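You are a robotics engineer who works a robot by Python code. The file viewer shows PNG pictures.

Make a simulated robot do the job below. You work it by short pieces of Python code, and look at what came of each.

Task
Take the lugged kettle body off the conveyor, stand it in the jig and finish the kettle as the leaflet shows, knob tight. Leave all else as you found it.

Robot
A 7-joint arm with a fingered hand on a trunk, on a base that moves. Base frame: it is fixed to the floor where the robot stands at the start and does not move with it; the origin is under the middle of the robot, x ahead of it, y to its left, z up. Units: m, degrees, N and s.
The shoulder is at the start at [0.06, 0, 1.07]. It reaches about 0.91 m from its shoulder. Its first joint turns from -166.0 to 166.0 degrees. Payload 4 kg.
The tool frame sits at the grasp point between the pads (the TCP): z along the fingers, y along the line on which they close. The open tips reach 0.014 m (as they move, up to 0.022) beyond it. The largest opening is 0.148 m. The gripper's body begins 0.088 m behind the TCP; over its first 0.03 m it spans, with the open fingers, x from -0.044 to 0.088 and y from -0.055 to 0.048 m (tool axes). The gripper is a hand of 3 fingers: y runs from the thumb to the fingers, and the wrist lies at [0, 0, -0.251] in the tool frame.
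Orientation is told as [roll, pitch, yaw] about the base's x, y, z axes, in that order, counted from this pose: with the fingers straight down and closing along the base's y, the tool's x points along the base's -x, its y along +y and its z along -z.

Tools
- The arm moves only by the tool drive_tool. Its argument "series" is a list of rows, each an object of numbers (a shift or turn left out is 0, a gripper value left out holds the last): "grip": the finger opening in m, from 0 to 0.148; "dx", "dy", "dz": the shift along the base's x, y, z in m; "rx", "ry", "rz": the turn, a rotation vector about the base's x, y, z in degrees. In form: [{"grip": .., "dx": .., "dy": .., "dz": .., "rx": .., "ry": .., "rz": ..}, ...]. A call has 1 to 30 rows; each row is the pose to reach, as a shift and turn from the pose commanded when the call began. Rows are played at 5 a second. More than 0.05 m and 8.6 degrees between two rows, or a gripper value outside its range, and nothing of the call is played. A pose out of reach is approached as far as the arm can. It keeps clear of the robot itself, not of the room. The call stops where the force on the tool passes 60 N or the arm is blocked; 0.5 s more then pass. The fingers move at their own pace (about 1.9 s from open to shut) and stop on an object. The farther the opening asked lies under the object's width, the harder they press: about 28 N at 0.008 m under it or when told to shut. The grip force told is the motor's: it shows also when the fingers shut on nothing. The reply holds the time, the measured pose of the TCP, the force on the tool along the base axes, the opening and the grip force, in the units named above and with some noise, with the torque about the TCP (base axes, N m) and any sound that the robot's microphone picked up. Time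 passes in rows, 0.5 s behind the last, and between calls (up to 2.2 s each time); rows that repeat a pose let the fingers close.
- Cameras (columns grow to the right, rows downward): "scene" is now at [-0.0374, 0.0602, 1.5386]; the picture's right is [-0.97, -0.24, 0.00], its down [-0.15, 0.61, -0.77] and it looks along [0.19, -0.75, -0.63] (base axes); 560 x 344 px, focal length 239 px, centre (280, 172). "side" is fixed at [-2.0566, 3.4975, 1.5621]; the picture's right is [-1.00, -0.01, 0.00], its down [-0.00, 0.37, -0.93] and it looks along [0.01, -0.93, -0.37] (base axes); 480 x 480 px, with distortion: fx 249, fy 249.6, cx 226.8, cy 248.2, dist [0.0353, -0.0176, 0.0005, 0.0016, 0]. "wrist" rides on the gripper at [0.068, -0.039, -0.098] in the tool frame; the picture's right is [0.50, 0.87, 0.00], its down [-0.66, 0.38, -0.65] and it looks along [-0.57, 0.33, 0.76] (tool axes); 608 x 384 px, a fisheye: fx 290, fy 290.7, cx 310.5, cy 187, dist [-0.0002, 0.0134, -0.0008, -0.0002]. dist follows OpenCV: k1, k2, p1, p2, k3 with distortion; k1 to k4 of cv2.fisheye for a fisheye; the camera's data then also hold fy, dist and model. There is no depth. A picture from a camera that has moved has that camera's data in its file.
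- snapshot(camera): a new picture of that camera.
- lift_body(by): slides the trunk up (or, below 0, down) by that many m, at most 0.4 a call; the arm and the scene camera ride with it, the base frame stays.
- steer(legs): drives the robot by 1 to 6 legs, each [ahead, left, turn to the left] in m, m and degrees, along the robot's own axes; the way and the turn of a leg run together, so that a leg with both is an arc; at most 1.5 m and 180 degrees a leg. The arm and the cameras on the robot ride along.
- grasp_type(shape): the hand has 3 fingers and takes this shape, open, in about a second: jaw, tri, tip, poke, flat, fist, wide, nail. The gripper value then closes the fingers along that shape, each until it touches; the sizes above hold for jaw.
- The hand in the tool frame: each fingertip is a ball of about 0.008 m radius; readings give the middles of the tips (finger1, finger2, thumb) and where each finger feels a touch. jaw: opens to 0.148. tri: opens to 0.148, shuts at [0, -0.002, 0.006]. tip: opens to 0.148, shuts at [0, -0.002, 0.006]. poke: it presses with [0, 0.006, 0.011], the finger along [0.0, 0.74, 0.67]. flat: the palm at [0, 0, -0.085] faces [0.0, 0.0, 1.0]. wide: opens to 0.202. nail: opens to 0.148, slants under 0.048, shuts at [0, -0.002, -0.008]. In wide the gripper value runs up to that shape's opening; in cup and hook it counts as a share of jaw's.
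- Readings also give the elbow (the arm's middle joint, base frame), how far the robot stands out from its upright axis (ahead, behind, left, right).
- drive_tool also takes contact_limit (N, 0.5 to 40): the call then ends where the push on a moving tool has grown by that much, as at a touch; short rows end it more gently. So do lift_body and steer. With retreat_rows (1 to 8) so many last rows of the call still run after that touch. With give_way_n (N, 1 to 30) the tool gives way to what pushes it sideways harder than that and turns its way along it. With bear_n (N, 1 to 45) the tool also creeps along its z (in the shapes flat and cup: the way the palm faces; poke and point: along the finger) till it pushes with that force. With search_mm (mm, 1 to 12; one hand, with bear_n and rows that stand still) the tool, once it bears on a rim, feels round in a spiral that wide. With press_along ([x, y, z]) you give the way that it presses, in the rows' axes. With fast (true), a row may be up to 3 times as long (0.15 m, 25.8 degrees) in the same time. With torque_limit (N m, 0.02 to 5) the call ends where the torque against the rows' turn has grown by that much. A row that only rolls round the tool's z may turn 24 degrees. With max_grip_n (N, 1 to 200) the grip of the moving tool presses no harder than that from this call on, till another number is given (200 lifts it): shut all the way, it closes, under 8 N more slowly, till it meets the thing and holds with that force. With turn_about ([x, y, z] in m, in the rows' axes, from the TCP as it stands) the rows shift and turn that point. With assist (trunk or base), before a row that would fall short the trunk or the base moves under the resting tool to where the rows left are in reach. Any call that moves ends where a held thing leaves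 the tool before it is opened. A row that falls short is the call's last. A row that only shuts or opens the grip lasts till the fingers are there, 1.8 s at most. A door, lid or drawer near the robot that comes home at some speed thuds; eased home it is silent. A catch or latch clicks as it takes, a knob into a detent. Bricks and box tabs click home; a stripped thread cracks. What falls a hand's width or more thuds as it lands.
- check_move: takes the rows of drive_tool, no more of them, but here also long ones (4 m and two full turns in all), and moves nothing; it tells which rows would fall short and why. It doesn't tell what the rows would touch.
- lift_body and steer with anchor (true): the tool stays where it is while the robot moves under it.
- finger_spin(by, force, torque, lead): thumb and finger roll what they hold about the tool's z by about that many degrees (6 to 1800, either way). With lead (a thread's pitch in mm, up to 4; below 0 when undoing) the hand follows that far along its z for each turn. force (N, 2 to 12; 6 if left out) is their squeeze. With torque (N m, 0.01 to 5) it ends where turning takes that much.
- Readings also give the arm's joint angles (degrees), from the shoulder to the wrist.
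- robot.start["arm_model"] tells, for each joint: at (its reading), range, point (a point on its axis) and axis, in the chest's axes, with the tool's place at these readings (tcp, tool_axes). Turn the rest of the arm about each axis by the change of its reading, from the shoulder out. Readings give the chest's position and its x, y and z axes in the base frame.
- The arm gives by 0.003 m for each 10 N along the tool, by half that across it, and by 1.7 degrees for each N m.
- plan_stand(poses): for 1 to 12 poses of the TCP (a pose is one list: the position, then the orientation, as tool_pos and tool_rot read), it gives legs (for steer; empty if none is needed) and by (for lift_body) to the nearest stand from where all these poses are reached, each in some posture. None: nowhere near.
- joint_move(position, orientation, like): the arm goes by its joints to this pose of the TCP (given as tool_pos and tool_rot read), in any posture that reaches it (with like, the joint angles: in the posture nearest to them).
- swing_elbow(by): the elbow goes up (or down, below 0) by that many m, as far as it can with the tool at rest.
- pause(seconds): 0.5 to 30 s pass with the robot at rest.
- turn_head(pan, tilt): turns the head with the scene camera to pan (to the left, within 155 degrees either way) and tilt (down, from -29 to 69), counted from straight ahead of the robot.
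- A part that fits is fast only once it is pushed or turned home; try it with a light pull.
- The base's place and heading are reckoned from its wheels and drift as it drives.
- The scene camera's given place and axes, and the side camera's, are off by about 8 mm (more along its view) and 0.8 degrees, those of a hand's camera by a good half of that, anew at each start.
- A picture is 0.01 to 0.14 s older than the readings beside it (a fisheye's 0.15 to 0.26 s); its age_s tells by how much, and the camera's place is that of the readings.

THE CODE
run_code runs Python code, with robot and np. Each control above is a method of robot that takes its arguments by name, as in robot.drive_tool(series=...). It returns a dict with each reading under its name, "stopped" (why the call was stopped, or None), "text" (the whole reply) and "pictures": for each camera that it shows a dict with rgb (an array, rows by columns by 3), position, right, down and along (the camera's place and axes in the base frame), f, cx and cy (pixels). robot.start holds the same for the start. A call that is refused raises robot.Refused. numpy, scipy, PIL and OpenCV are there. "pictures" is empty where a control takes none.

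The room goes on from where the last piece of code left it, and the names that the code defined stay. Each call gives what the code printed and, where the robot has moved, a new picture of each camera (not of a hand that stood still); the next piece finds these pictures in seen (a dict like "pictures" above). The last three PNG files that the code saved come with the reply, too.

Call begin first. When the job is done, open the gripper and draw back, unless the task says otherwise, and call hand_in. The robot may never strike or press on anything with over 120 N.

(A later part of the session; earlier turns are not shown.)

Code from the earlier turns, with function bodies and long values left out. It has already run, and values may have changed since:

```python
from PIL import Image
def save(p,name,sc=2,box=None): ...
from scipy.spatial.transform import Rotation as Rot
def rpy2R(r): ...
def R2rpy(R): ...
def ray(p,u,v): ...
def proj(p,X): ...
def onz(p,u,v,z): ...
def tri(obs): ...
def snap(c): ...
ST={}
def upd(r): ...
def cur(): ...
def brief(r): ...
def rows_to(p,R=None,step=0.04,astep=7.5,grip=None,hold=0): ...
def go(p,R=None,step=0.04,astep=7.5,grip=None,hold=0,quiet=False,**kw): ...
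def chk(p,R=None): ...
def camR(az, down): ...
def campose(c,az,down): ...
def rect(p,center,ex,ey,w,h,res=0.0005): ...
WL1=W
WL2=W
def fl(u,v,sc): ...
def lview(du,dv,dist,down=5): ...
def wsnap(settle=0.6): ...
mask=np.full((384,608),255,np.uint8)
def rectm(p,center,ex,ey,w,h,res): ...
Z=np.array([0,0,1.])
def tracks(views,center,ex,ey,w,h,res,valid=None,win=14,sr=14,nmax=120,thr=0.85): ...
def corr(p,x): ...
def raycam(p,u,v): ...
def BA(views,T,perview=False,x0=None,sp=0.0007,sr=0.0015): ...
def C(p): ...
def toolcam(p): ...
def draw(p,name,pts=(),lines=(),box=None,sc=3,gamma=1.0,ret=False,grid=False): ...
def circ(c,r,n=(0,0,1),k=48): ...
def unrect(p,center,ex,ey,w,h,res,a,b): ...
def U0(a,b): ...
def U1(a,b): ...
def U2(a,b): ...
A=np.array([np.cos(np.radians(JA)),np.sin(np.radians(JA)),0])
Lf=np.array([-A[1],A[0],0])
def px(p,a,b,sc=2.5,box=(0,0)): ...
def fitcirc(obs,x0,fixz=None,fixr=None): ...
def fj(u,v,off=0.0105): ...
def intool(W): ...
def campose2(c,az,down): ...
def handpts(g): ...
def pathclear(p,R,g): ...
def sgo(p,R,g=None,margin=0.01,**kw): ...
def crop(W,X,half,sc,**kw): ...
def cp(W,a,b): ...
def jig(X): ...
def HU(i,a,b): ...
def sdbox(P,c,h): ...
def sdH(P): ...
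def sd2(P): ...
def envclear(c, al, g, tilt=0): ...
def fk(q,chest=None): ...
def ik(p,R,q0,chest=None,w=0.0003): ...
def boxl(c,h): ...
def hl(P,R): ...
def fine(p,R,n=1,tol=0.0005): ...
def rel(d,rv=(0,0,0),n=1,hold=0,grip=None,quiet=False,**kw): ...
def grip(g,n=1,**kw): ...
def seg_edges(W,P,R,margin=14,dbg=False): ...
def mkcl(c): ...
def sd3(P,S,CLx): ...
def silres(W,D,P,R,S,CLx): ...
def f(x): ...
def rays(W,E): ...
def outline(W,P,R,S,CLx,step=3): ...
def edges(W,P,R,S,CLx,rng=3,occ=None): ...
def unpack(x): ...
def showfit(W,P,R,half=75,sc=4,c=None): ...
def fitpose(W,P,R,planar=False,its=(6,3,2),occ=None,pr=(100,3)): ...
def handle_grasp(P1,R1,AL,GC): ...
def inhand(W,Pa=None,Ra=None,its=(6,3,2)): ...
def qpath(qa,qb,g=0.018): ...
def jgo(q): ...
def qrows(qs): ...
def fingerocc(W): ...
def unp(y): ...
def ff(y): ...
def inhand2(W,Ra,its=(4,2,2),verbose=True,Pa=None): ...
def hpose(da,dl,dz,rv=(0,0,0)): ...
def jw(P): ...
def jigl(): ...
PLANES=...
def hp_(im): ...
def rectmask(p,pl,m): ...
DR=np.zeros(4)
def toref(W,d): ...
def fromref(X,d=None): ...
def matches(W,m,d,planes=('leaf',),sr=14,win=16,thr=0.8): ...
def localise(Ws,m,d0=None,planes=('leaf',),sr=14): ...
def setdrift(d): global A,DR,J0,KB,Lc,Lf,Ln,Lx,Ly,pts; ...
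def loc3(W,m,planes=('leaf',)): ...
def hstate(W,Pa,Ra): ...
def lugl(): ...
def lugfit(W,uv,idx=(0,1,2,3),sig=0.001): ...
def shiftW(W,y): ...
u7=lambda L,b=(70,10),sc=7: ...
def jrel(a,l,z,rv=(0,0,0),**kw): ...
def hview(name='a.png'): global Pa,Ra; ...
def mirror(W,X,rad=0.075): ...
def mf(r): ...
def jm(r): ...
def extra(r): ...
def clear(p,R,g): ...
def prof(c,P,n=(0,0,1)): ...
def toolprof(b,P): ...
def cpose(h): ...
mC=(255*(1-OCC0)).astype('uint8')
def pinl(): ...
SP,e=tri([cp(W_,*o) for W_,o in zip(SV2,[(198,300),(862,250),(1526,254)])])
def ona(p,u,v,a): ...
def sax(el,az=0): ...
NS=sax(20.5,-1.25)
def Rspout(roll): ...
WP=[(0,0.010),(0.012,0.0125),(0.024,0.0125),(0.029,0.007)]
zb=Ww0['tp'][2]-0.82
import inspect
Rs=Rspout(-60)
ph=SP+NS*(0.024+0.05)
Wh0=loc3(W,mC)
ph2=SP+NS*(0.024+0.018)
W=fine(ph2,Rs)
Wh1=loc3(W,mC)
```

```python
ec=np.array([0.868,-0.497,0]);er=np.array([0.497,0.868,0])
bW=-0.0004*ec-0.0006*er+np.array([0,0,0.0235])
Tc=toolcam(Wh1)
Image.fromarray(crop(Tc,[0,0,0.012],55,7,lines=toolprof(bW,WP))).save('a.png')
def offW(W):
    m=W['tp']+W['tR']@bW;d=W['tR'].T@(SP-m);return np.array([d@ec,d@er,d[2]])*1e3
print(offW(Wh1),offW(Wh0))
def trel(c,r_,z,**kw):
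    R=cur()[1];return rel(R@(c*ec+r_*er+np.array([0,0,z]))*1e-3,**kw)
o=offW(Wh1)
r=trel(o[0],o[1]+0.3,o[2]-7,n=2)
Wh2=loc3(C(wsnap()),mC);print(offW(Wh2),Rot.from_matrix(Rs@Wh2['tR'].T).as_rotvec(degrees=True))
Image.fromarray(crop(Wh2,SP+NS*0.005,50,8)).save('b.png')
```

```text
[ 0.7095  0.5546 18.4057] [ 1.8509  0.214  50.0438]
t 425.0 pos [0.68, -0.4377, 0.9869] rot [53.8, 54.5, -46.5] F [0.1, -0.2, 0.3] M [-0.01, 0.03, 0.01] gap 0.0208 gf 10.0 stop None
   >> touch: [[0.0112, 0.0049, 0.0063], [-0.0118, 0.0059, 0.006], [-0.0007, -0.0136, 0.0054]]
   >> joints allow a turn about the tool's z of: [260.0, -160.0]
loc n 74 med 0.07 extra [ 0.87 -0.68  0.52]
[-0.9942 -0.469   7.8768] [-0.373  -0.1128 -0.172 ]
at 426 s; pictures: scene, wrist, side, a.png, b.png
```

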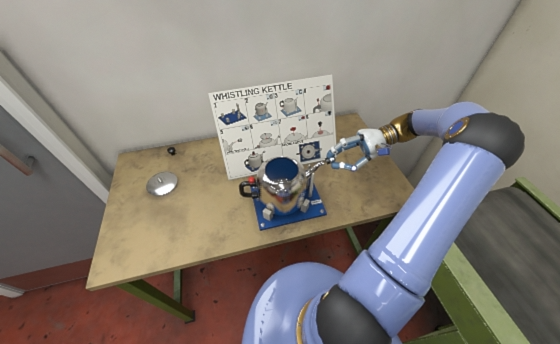

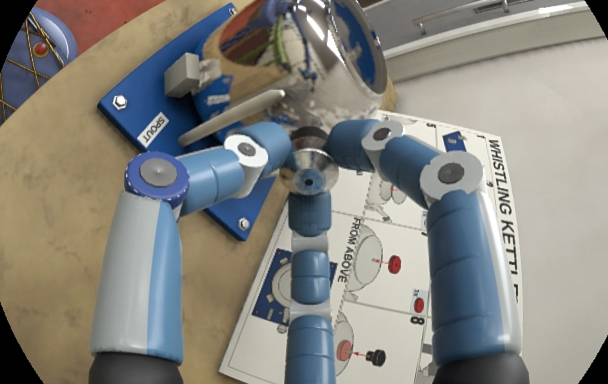

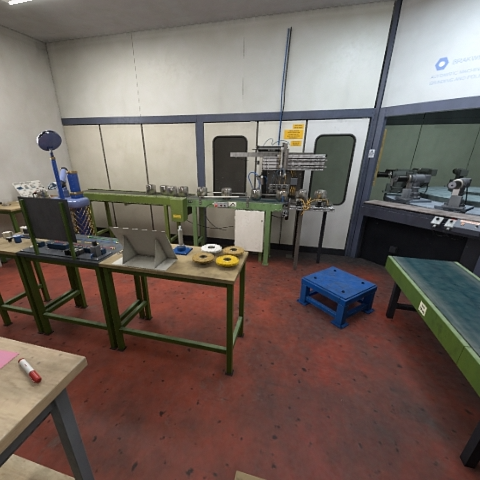

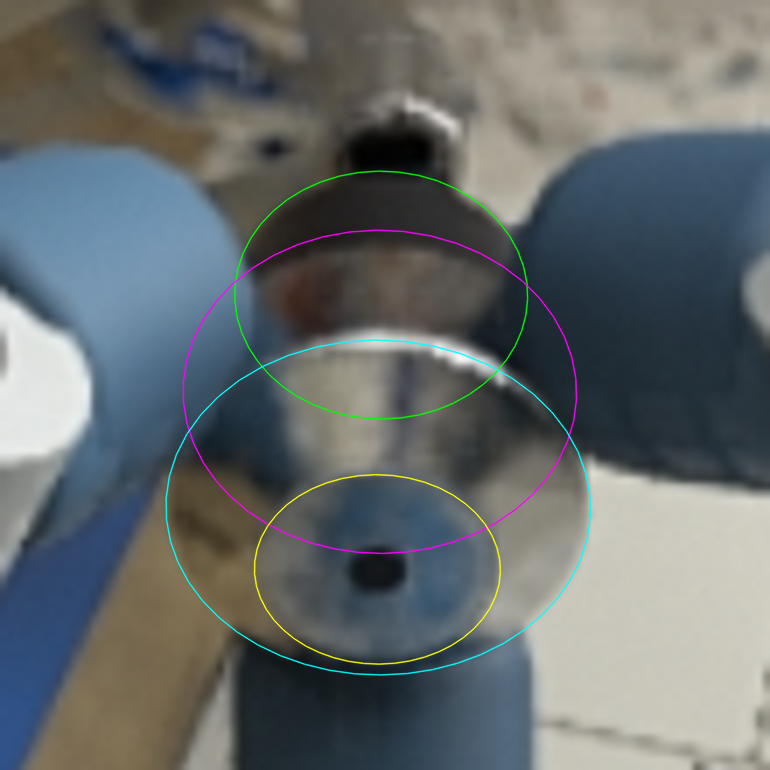

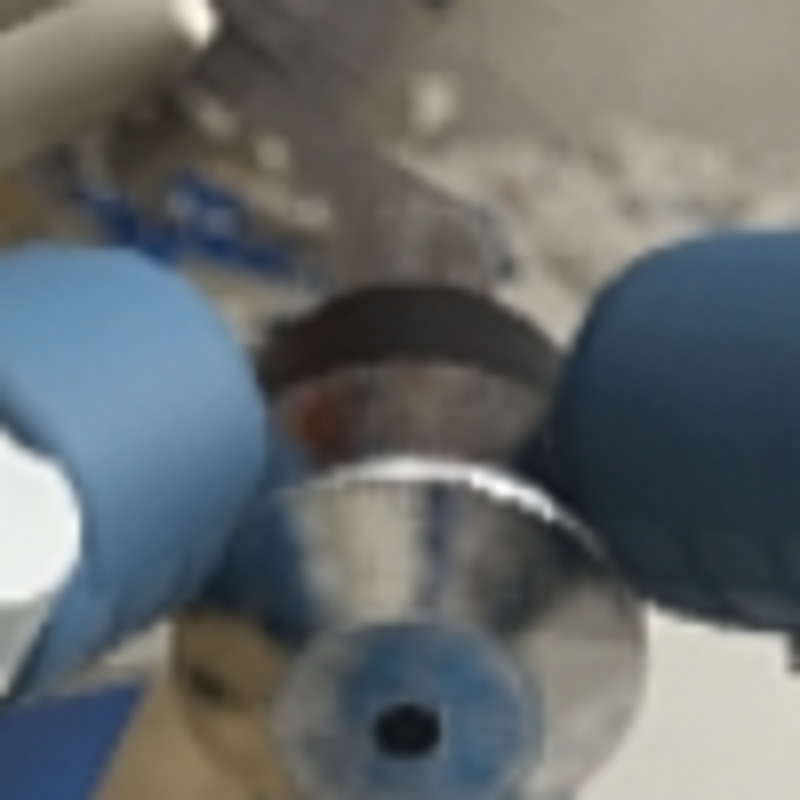

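```python
r=trel(-0.7,-0.2,3,n=2,hold=3,quiet=True)
F0=mf(upd(robot.pause(seconds=1.0)))
def tf(r):
    F=mf(r)-F0;Fw=F[0]*A+F[1]*Lf+F[2]*Z;d=Rs.T@Fw;return np.array([d@ec,d@er,d[2]])
Wh3=loc3(C(wsnap()),mC);print(offW(Wh3),F0)
tot=0
for i in range(12):
    r=trel(0,0,1.5,hold=3,quiet=True);tot+=1.5
    f=tf(r);p=np.array(r['tool_pos']);print(tot,f.round(1),round(float((p-SP)@NS*1e3),1),r['finger_gap'],extra(r))
    if np.linalg.norm(f)>2.5 or extra(r): break
W=loc3(C(wsnap()),mC);print(offW(W))
Image.fromarray(crop(toolcam(W),[0,0,0.012],55,7,lines=toolprof(bW,WP))).save('a.png')
```

```text
loc n 77 med 0.07 extra [-0.37 -0.08 -0.49]
[0.5552 0.0488 4.1568] [ 0.3517 -0.002   0.08  ]
1.5 [-0.3 -0.5 -0.1] 25.8 0.0208 []
3.0 [ 0.3 -0.4 -0. ] 24.9 0.0208 []
4.5 [-0.2 -0.2 -0.1] 24.3 0.0208 []
6.0 [ 0.4 -0.   0.2] 20.7 0.0208 []
7.5 [ 0.2 -0.2 -0.4] 20.2 0.0208 []
9.0 [ 0.8 -0.5 -0.2] 17.6 0.0201 []
10.5 [ 0.3 -0.5  0. ] 15.8 0.0197 []
12.0 [ 0.1 -0.2 -0.1] 15.3 0.0197 []
13.5 [ 0.4 -0.5 -0.7] 13.5 0.0204 []
15.0 [ 0.5  0.3 -1.5] 11.6 0.0211 []
16.5 [ 0.7  1.1 -4.6] 11.4 0.0198 []
loc n 87 med 0.08 extra [ 0.08 -0.92 -0.15]
[  0.5535   0.2828 -11.3663]
at 439 s; pictures: scene, wrist, side, a.png
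```

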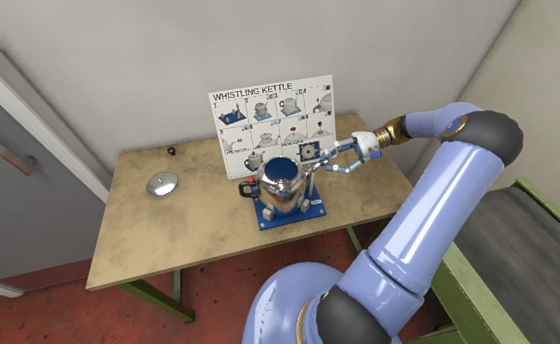

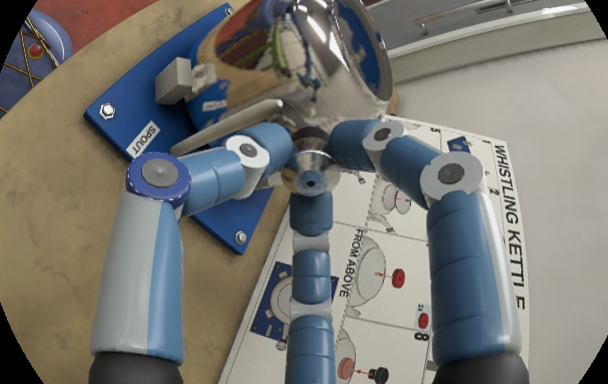

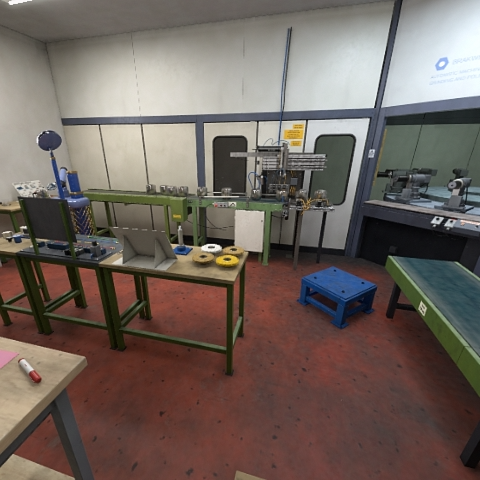

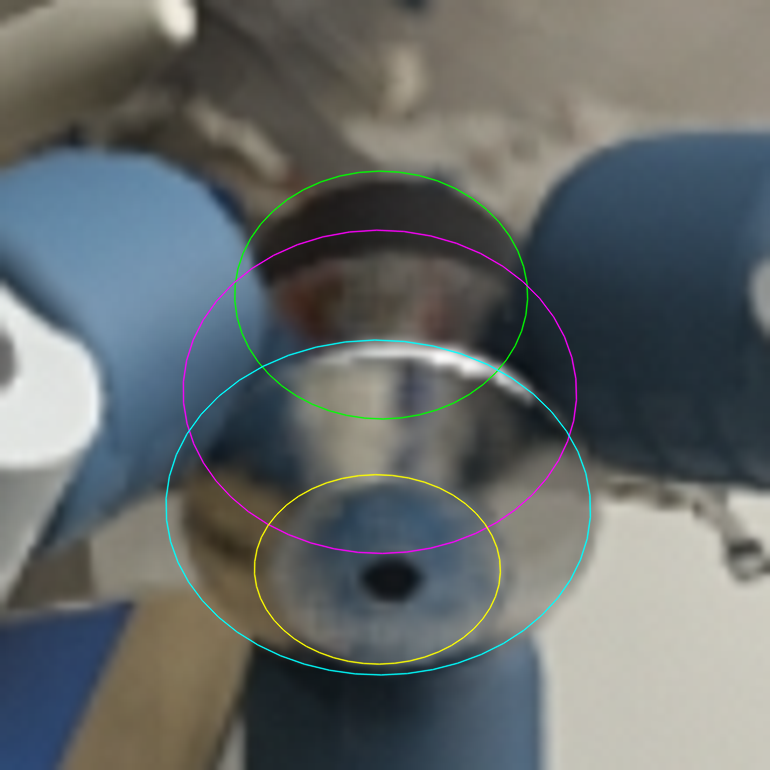

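```python
for i in range(8):
    r=trel(0,0,0.8,hold=3,quiet=True);tot+=0.8
    f=tf(r);p=np.array(r['tool_pos']);print(round(tot,1),f.round(1),round(float((p-SP)@NS*1e3),1),r['finger_gap'],extra(r))
    if np.linalg.norm(f)>9.5 or extra(r): break
W=loc3(C(wsnap()),mC);print(offW(W))
Image.fromarray(crop(toolcam(W),[0,0,0.012],55,7,lines=toolprof(bW,WP))).save('a.png')
```

```text
17.3 [ 0.6  0.8 -4.6] 11.3 0.0198 []
18.1 [ 0.3  1.8 -7.2] 11.0 0.0198 []
18.9 [-0.   1.6 -8.8] 12.1 0.0199 []
19.7 [-0.7  1.5 -9.2] 11.9 0.0199 []
20.5 [-0.2  2.5 -9.3] 10.8 0.0213 ['heard: snap']
loc n 90 med 0.09 extra [ 0.2   0.02 -0.02]
[  0.3633  -0.3014 -12.5687]
at 444 s; pictures: scene, wrist, side, a.png
```

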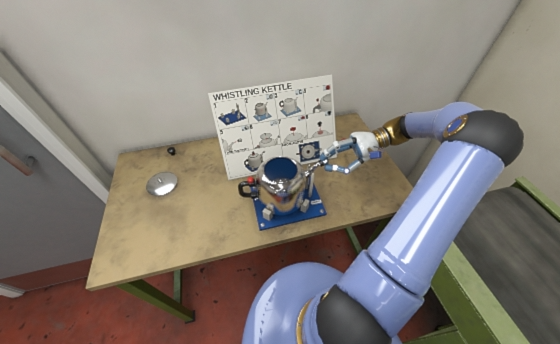

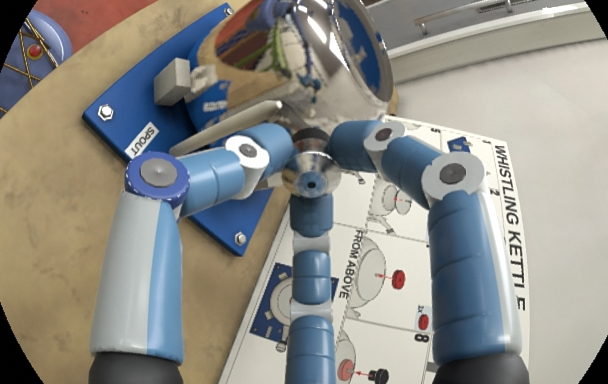

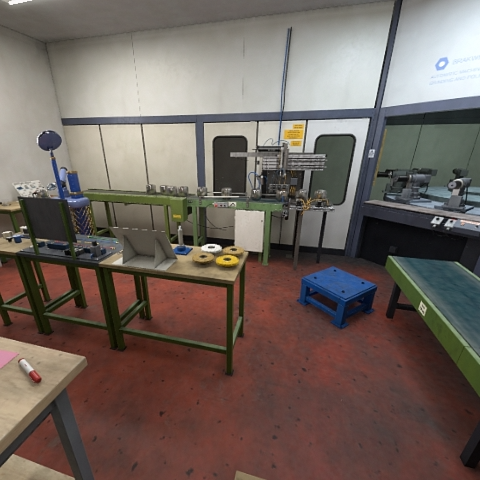

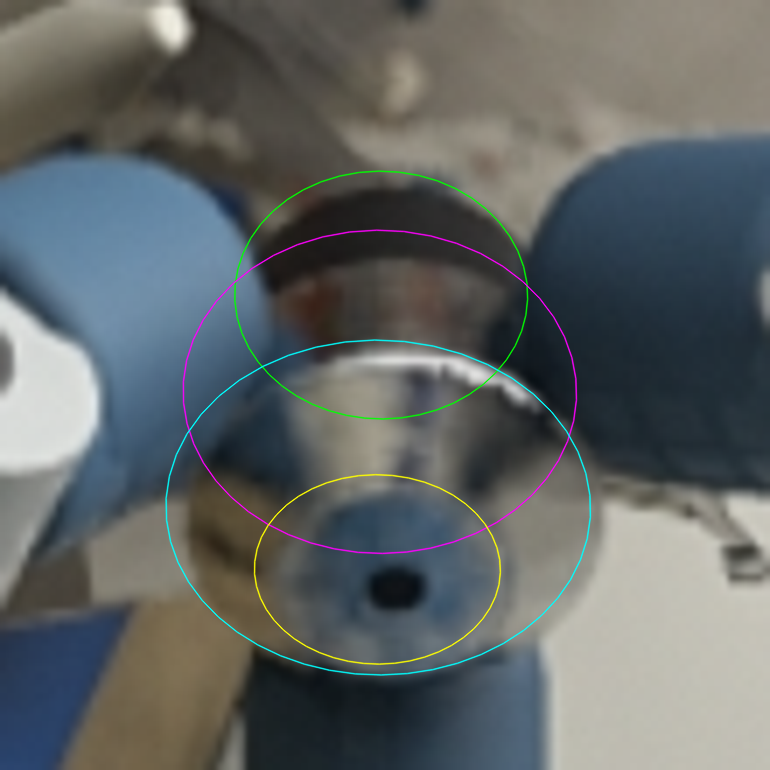

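```python
for i in range(9):
    r=trel(0,0,-1.0,hold=3,quiet=True);tot-=1.0
    f=tf(r);p=np.array(r['tool_pos']);print(round(tot,1),f.round(1),round(float((p-SP)@NS*1e3),1),r['finger_gap'],extra(r))
    if f[2]>2.2 or extra(r): break
W=loc3(C(wsnap()),mC);print(offW(W))
Image.fromarray(crop(toolcam(W),[0,0,0.012],55,7,lines=toolprof(bW,WP))).save('a.png')
```

```text
19.5 [-0.5  1.4 -7.5] 10.9 0.0213 []
18.5 [-0.3  1.9 -5.9] 11.0 0.0213 []
17.5 [-0.2  1.2 -3.8] 11.2 0.0213 []
16.5 [-0.2  0.7 -3.1] 11.5 0.0213 []
15.5 [ 0.7  1.4 -2.5] 11.6 0.0212 []
14.5 [ 1.2  1.2 -1. ] 12.7 0.0205 []
13.5 [1.1 1.1 0.7] 13.2 0.0204 []
12.5 [0.7 1.  1.4] 13.7 0.0204 []
11.5 [0.5 0.3 0.7] 15.8 0.0202 []
loc n 89 med 0.07 extra [ 0.77 -0.51 -0.45]
[ 0.4018  0.7258 -7.5406]
at 453 s; pictures: scene, wrist, side, a.png
```

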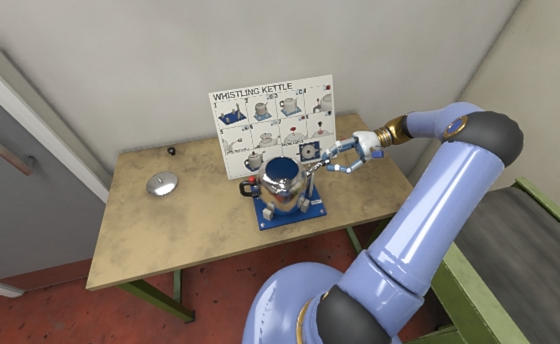

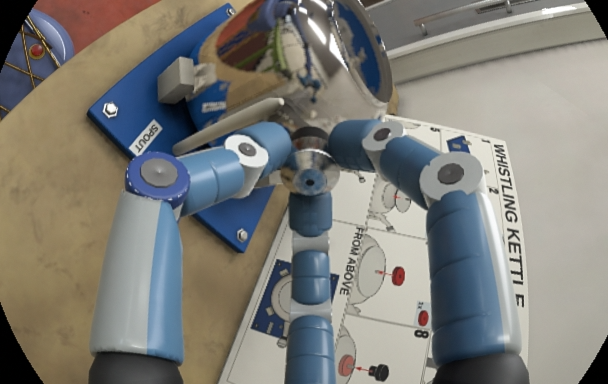

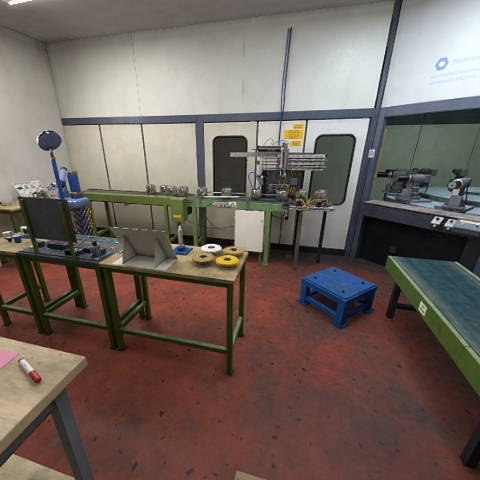

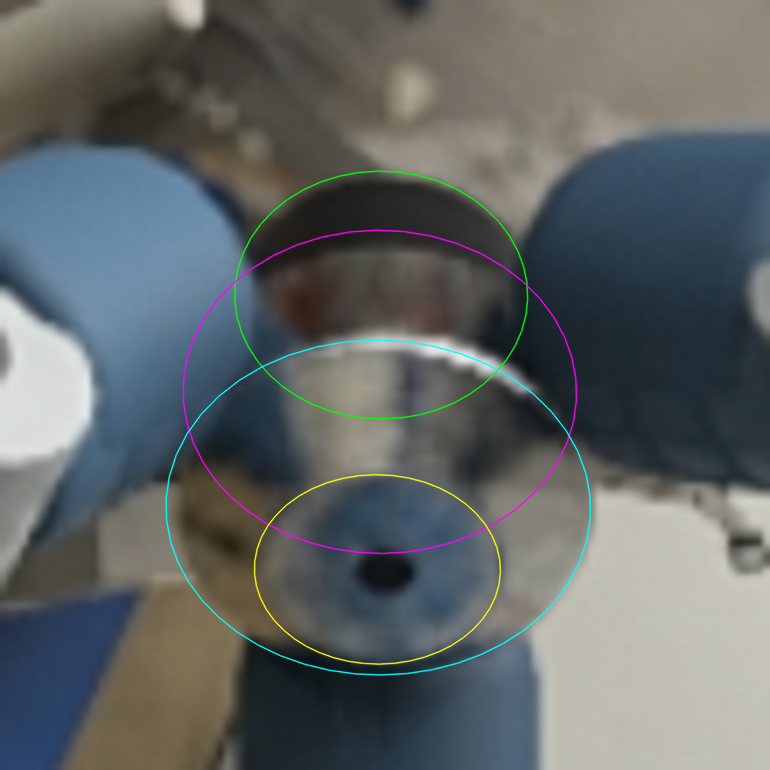

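```python
Wa=W
for i in range(4):
    r=jrel(0,-1,0.1,hold=3,quiet=True)
    f=tf(r);p=np.array(r['tool_pos']);print(f.round(1),round(float((p-SP)@NS*1e3),1),r['finger_gap'],extra(r))
    if f[2]>2.5 or extra(r): break
Wb=loc3(C(wsnap()),mC);print(offW(Wb))
b=(150,0,410,200)
Image.fromarray(np.vstack([draw(w,'',box=b,sc=3,ret=True,grid=True) for w in (Wa,Wb)])).save('a.png')
```

```text
[0.5 0.7 1. ] 16.1 0.0202 []
[0.9 0.7 1.2] 17.5 0.0206 []
[ 1.6 -0.1  2.4] 18.1 0.0206 []
[0.5 0.1 3.5] 17.6 0.0206 []
loc n 89 med 0.1 extra [-0.27  0.45 -0.39]
[ 0.9914  2.1009 -5.842 ]
at 457 s; pictures: scene, wrist, side, a.png
```

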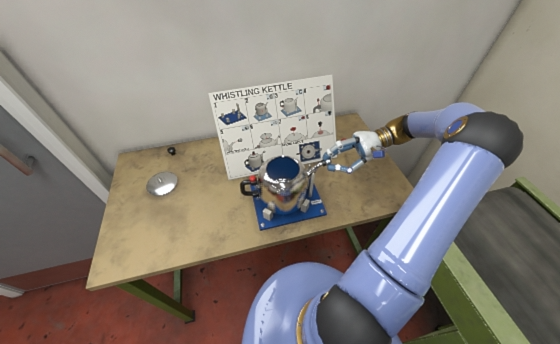

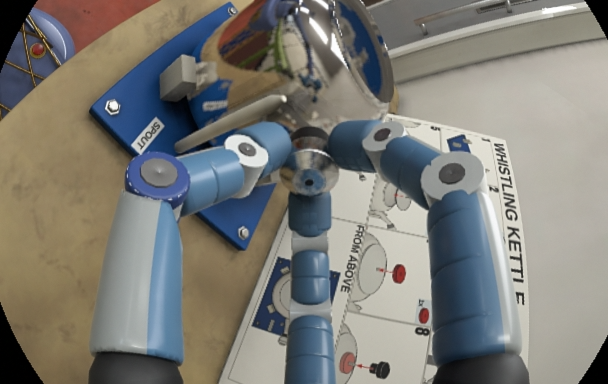

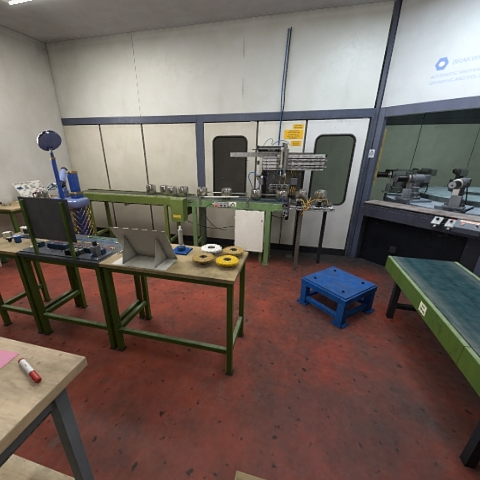

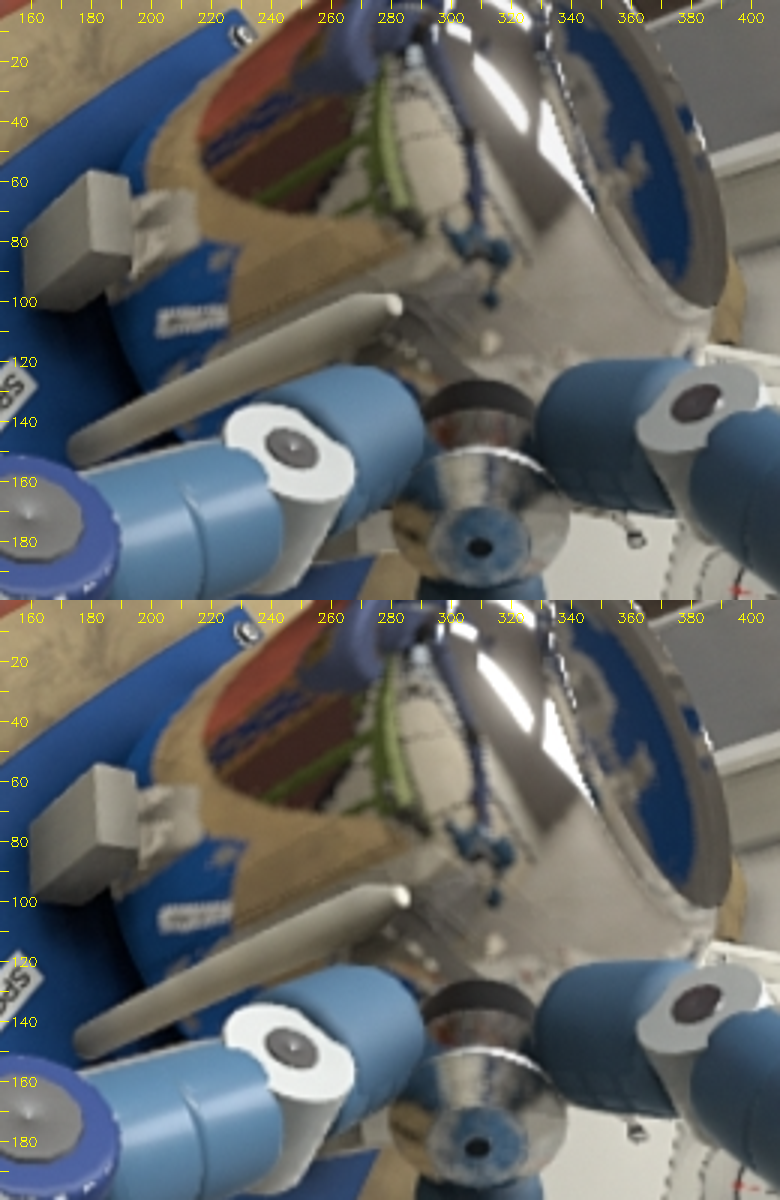

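```python
for i in range(5):
    r=jrel(0,1,-0.25,hold=2,quiet=True)
    f=tf(r);p=np.array(r['tool_pos']);print(f.round(1),round(float((p-SP)@NS*1e3),1),r['finger_gap'],extra(r))
r=grip(0.045,n=2)
r=trel(0,0,-45,n=5)
Wc=loc3(C(wsnap()),mC)
Image.fromarray(crop(Wc,SP+NS*0.01,60,6)).save('a.png')
```

```text
[0.5 0.3 1.9] 17.8 0.0206 []
[1.  0.9 0.6] 17.7 0.0206 []
[ 0.8  1.1 -1.1] 17.3 0.0206 []
[ 1.3  0.5 -2.1] 16.8 0.0206 []
[ 1.8  2.3 -3.7] 16.1 0.0207 []
t 463.4 pos [0.6844, -0.4258, 0.9789] rot [53.6, 54.6, -46.5] F [-0.1, -0.1, 0.8] M [0.02, -0.01, 0.02] gap 0.0446 gf 0.0 stop None
   >> mean force: [-0.01, -0.36, 0.63]
   >> joints allow a turn about the tool's z of: [260.0, -160.0]
   tips [[0.0267, 0.0149, 0.0061], [-0.0258, 0.0155, 0.0061], [0.0004, -0.0299, 0.0058]]
t 464.8 pos [0.674, -0.4638, 0.9944] rot [53.6, 54.5, -46.6] F [-0.2, 0.0, 0.2] M [0.0, 0.01, 0.01] gap 0.0446 gf 0.1 stop None
   >> joints allow a turn about the tool's z of: [260.0, -160.0]
loc n 57 med 0.07 extra [ 0.38 -0.62 -0.03]
at 465 s; pictures: scene, wrist, side, a.png
```

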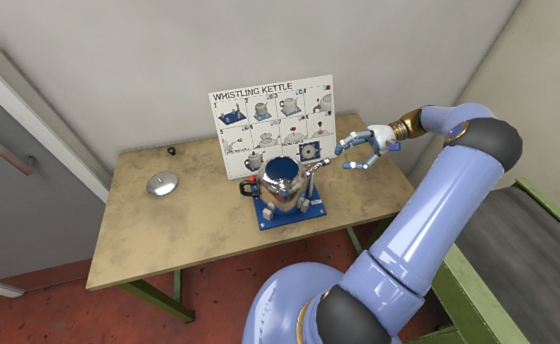

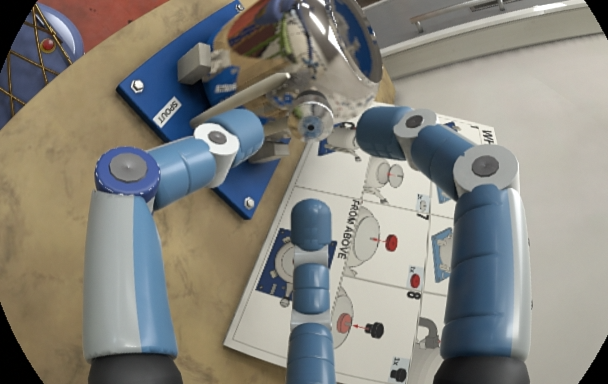

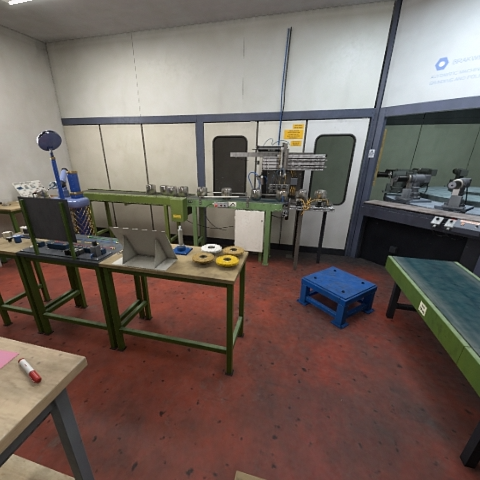

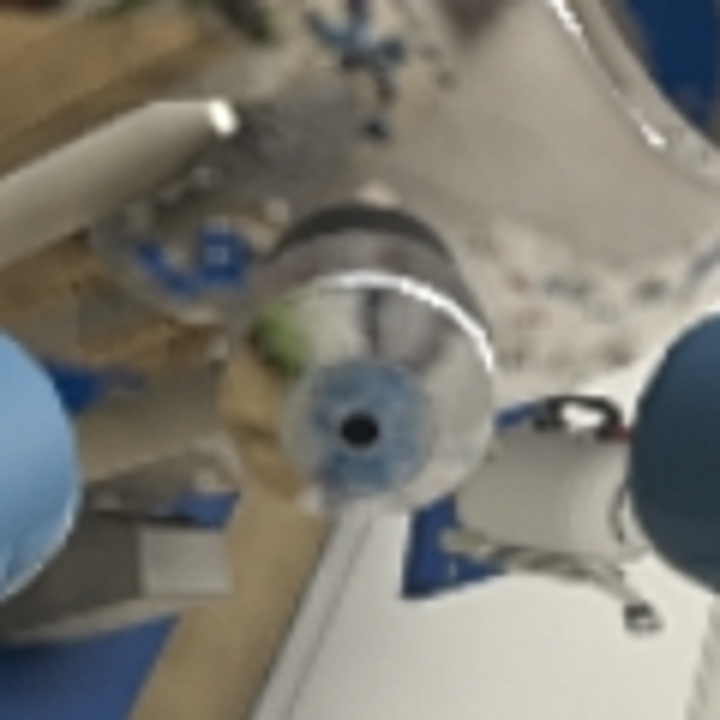

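```python
r=trel(0,0,-40,n=3)
Rd=rpy2R([0,0,-70])
p1=jw([-0.03,-0.22,0.30])
print(pathclear(p1,Rd,0.045))
r=sgo(p1,Rd,step=0.03,astep=6);print(ST['joint angles'])
p2=jw([-0.03,0.0,0.30])
r=sgo(p2,rpy2R([0,0,-60]),step=0.04,grip=0.148);print(ST['joint angles'])
```

```text
t 466.5 pos [0.6633, -0.5011, 1.008] rot [53.5, 54.5, -46.6] F [0.7, 0.6, 0.7] M [-0.01, 0.04, -0.01] gap 0.0447 gf 0.1 stop None
   >> joints allow a turn about the tool's z of: [250.0, -150.0]
{'kettle': 0.1419, 'table': 0.1606, 'leaf': 0.1511, 'spout': 0.0789, 'blocks': 0.1794, 'handle': 0.2862, 'wall': 0.3309}
t 469.4 pos [0.6391, -0.4934, 1.1317] rot [0.2, -0.3, -70.2] F [0.4, -0.7, 0.6] M [0.02, -0.01, -0.01] gap 0.0447 gf 0.1 stop None
   >> joints allow a turn about the tool's z of: [240.0, -150.0]
[48.0, 11.8, 21.4, 86.7, -4.2, 81.9, -60.1]
t 470.9 pos [0.6958, -0.2783, 1.1314] rot [-0.3, -0.1, -59.7] F [0.3, 0.3, 0.0] M [-0.02, 0.02, 0.04] gap 0.1467 gf 0.1 stop None
   >> joints allow a turn about the tool's z of: [210.0, -130.0]
[30.5, 2.5, 32.8, 97.9, -1.6, 80.2, -41.4]
at 471 s; pictures: scene, wrist, side
```

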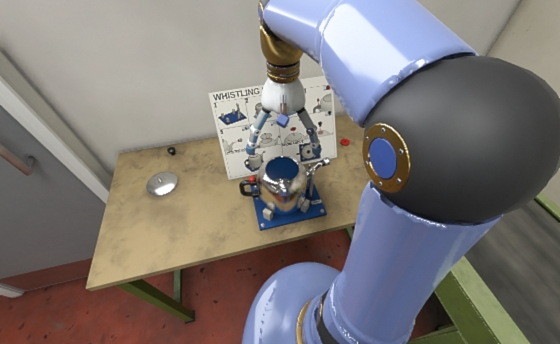

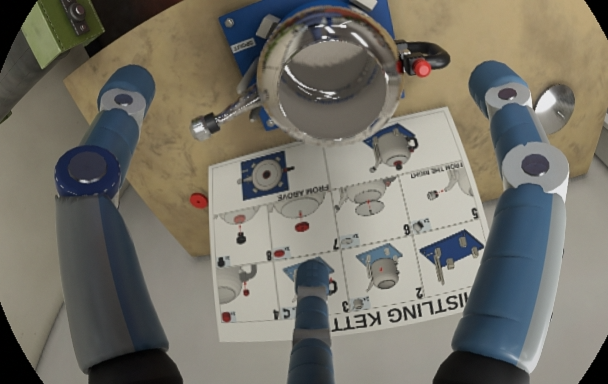

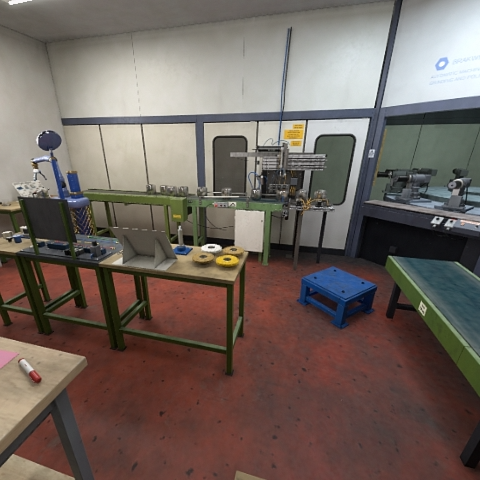

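```python
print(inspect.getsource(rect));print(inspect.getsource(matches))
Wk0=C(wsnap())
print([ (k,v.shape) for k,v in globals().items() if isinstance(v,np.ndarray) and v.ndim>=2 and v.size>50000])
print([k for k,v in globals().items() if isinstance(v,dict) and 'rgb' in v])
import os;print(os.listdir('.'))
```

```text
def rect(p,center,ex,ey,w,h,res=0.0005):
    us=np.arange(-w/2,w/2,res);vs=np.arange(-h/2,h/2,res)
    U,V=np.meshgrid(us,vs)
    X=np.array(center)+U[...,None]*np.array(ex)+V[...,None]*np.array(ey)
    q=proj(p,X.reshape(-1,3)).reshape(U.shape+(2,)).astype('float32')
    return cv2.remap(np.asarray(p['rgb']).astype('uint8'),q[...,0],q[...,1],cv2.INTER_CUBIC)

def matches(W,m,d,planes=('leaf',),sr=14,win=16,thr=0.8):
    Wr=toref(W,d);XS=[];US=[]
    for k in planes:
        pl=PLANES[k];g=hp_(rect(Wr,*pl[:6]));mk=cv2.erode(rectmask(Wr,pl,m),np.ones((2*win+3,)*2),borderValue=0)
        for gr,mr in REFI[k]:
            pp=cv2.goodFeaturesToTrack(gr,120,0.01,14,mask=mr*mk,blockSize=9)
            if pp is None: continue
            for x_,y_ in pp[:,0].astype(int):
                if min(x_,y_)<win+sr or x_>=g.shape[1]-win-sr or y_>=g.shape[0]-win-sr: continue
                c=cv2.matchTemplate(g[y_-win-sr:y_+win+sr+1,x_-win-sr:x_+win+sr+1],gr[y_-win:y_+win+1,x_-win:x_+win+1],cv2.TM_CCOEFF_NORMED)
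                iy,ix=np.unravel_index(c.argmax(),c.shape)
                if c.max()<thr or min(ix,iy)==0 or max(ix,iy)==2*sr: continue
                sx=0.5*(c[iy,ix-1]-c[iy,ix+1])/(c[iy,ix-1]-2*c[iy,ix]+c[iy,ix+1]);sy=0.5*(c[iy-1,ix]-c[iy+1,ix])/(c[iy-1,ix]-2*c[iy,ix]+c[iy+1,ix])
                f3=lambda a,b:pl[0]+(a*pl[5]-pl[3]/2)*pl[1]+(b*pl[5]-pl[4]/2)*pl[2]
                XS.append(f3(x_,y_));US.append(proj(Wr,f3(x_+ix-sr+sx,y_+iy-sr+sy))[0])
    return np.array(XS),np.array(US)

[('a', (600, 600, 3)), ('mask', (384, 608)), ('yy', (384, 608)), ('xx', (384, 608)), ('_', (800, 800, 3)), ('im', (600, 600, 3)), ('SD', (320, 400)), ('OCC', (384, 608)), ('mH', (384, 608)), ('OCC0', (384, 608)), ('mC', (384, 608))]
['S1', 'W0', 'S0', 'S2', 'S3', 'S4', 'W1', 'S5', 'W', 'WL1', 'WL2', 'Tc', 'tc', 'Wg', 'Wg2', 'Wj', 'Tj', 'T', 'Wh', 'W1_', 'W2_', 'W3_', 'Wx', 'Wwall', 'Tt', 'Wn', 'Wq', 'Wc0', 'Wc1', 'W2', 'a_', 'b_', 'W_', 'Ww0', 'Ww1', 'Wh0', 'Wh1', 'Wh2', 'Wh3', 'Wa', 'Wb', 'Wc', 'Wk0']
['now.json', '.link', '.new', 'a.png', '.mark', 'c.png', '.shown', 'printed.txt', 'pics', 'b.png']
at 472 s; pictures: scene, wrist, side
```

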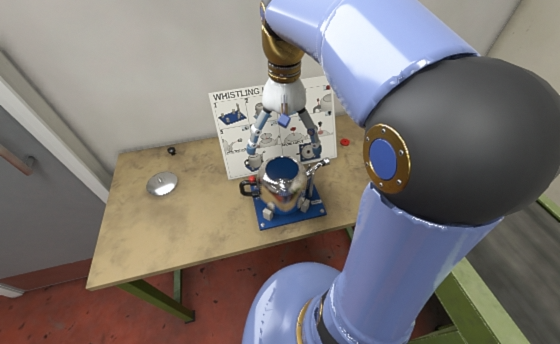

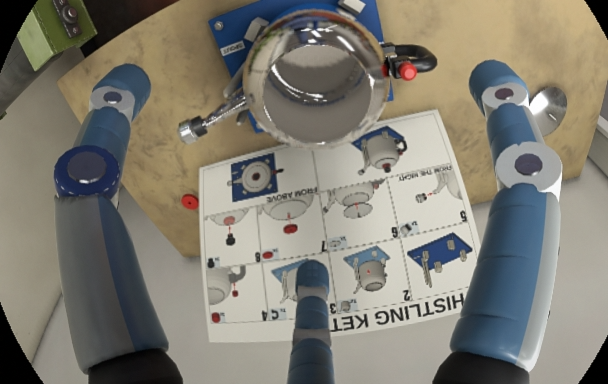

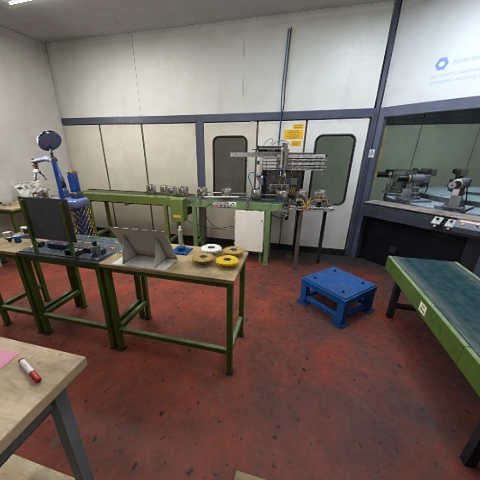

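```python
pl=PLANES['leaf'];print(pl[:6])
ims=[]
for w in (C(WL1) if 'tp' in WL1 else WL1,C(WL2) if 'tp' in WL2 else WL2):
    ims.append(rect(w,pl[0],pl[1],pl[2],pl[3],pl[4],0.0004))
Image.fromarray(ims[0]).save('a.png');Image.fromarray(ims[1]).save('b.png')
Image.fromarray(rect(toref(Wc,DR),pl[0],pl[1],pl[2],pl[3],pl[4],0.0004)).save('c.png')
```

```text
(array([ 0.9086, -0.3953,  0.9641]), array([-0.2429, -0.9701,  0.    ]), array([-0.4846,  0.1213, -0.8663]), 0.44, 0.34, 0.0008)
at 472 s; pictures: a.png, b.png, c.png
```

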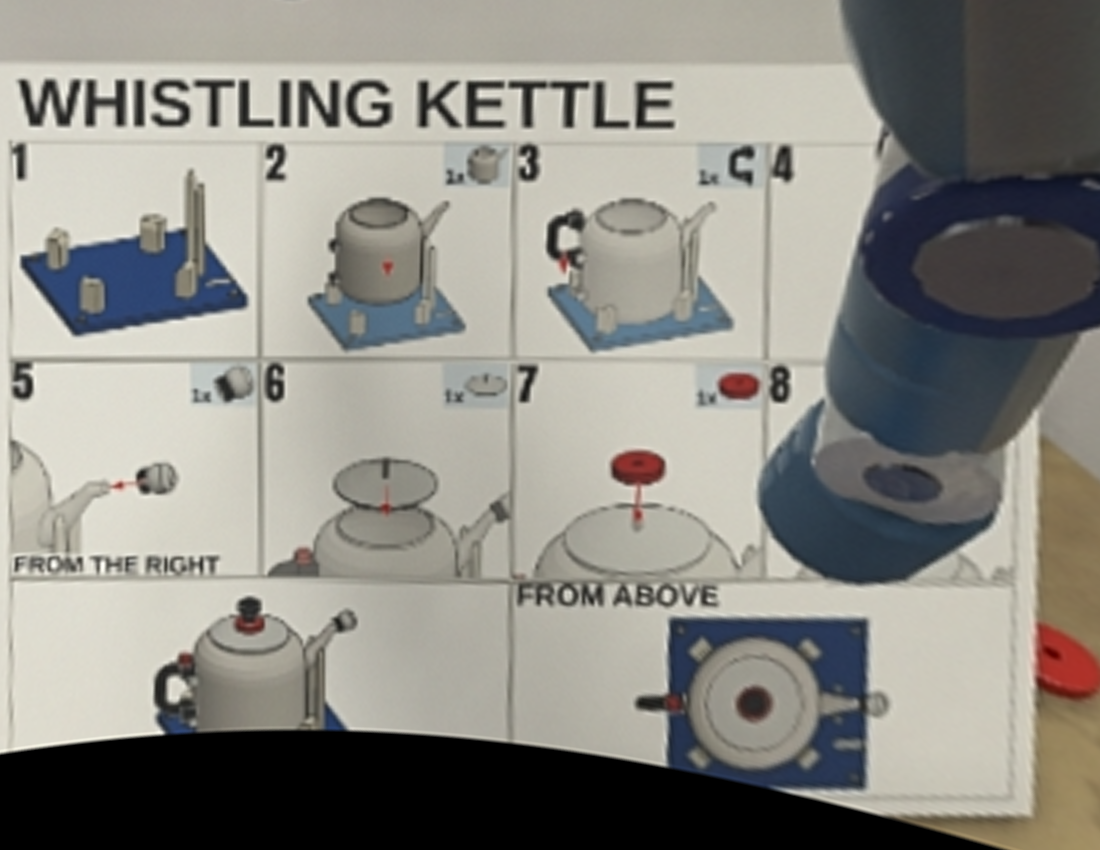

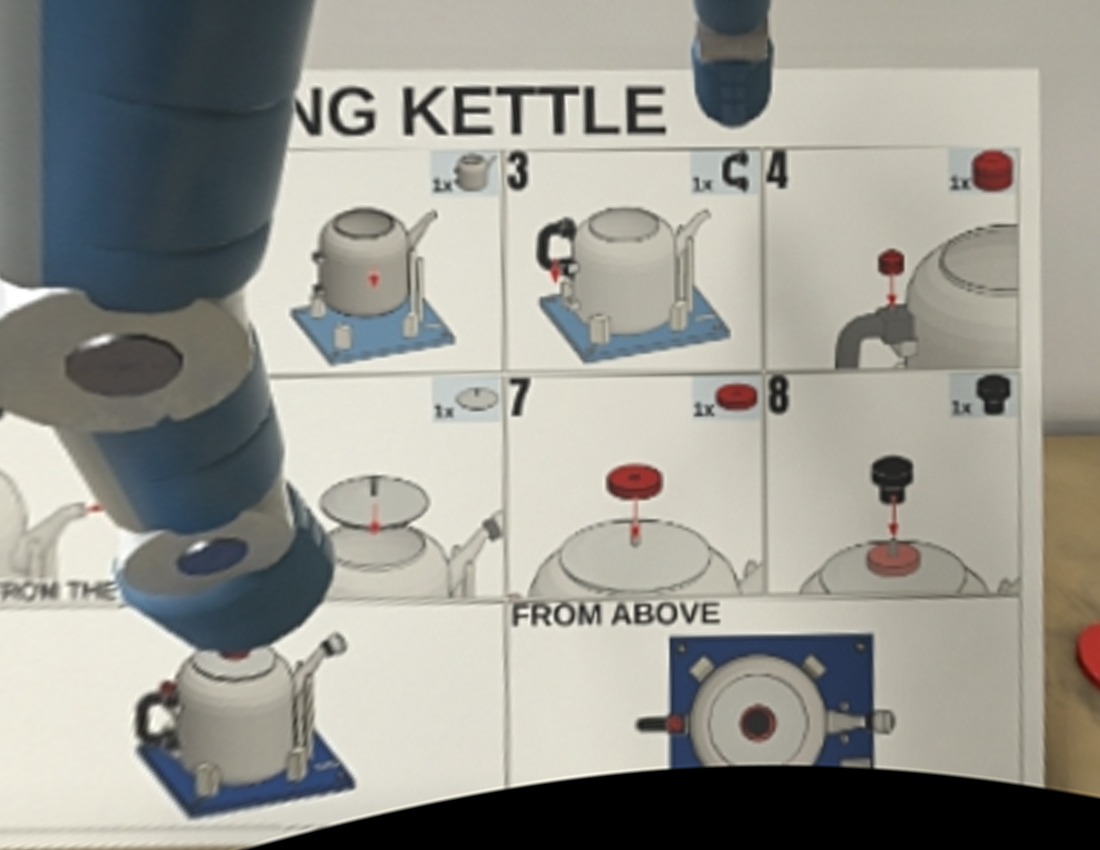

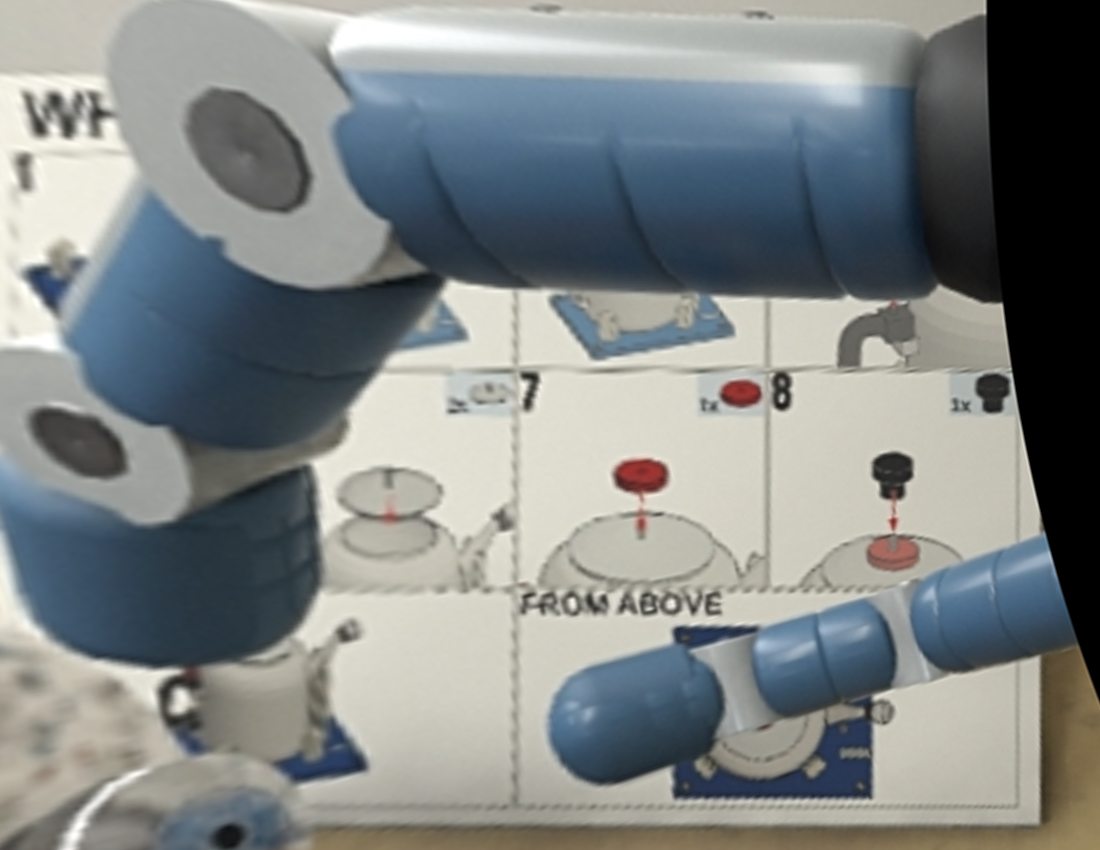

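```python
Wk0=loc3(Wk0,mask)
r=upd(robot.steer(legs=[[0.0,0.27,0]]));brief(r);print(ST['robot x, y, heading'],jig(np.r_[ST['robot x, y, heading'][:2],0]))
r=sgo(jw([-0.02,0.06,0.29]),rpy2R([0,0,-60]));print(ST['joint angles'])
Wk1=C(wsnap());dd=localise([Wk1],mask,sr=22)
```

```text
loc n 324 med 0.06 extra [ 0.62 -0.62 -0.57]
t 473.9 pos [0.7572, -0.0138, 1.1308] rot [-0.1, 0.1, -59.6] F [-0.2, 0.8, -0.5] M [0.0, -0.01, -0.02] gap 0.1467 gf 0.1 stop None
[0.3341, 0.0844, -13.7] [-0.4701  0.2628 -0.8311]
t 475.5 pos [0.7198, -0.2249, 1.1222] rot [0.1, -0.1, -60.0] F [0.1, 0.7, -0.1] M [-0.01, 0.01, 0.0] gap 0.1467 gf 0.2 stop None
   >> joints allow a turn about the tool's z of: [250.0, -110.0]
[43.9, 13.7, 19.0, 85.6, -4.5, 81.3, -68.2]
n [316] med px 0.06 drift mm [-1.04 -2.61 -0.7 ] deg -0.19
at 476 s; pictures: scene, wrist, side
```

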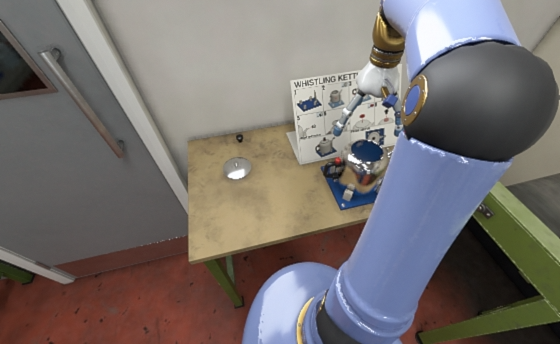

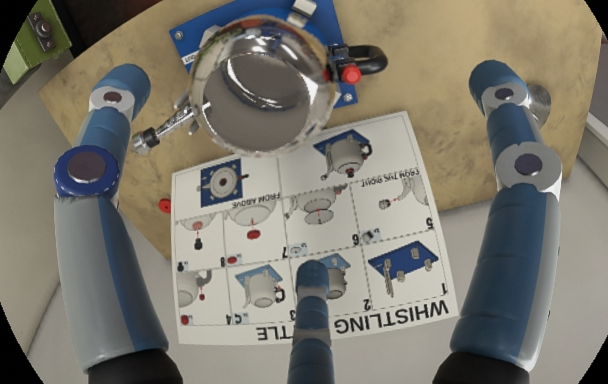

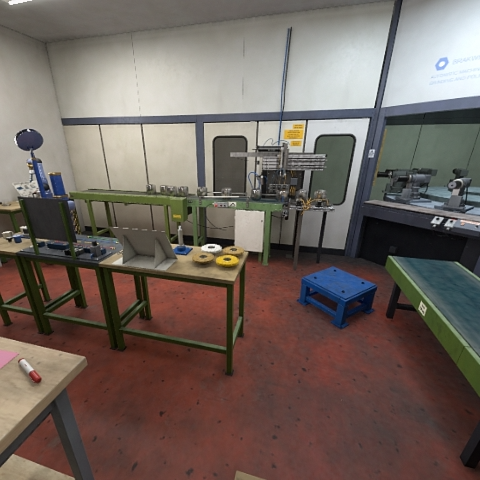

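```python
KV=[]
for yaw,off in ((-60,(0,0)),(-130,(0,0)),(5,(0,0))):
    r=sgo(jw([off[0],off[1],0.205]),rpy2R([0,0,yaw]),astep=8,quiet=True)
    KV.append(C(wsnap()));print(ST['joint angles'])
dd=localise(KV+[Wk1],mask,d0=dd,sr=12);setdrift(dd)
KV=[loc3(w,mask) for w in KV]
for w,n in zip(KV,'abc'):
    Image.fromarray(crop(w,jw([0,0,0.15]),130,4,lines=[circ(jw([0,0,0.15]),0.0486)])).save(n+'.png')
```

```text
[45.5, 24.4, 16.4, 85.9, -7.0, 70.6, -71.7]
[37.6, 23.6, 5.1, 86.3, -2.2, 70.1, -5.8]
[55.6, 26.4, 30.5, 85.8, -14.0, 71.6, -131.9]
n [251, 107, 119, 314] med px 0.19 drift mm [-1.59 -3.61 -0.49] deg -0.07
loc n 248 med 0.06 extra [ 0.05 -0.39 -0.03]
loc n 104 med 0.1 extra [-0.03 -0.31  0.11]
loc n 118 med 0.06 extra [-0.58 -0.08  0.27]
at 485 s; pictures: scene, wrist, side, a.png, b.png, c.png
```

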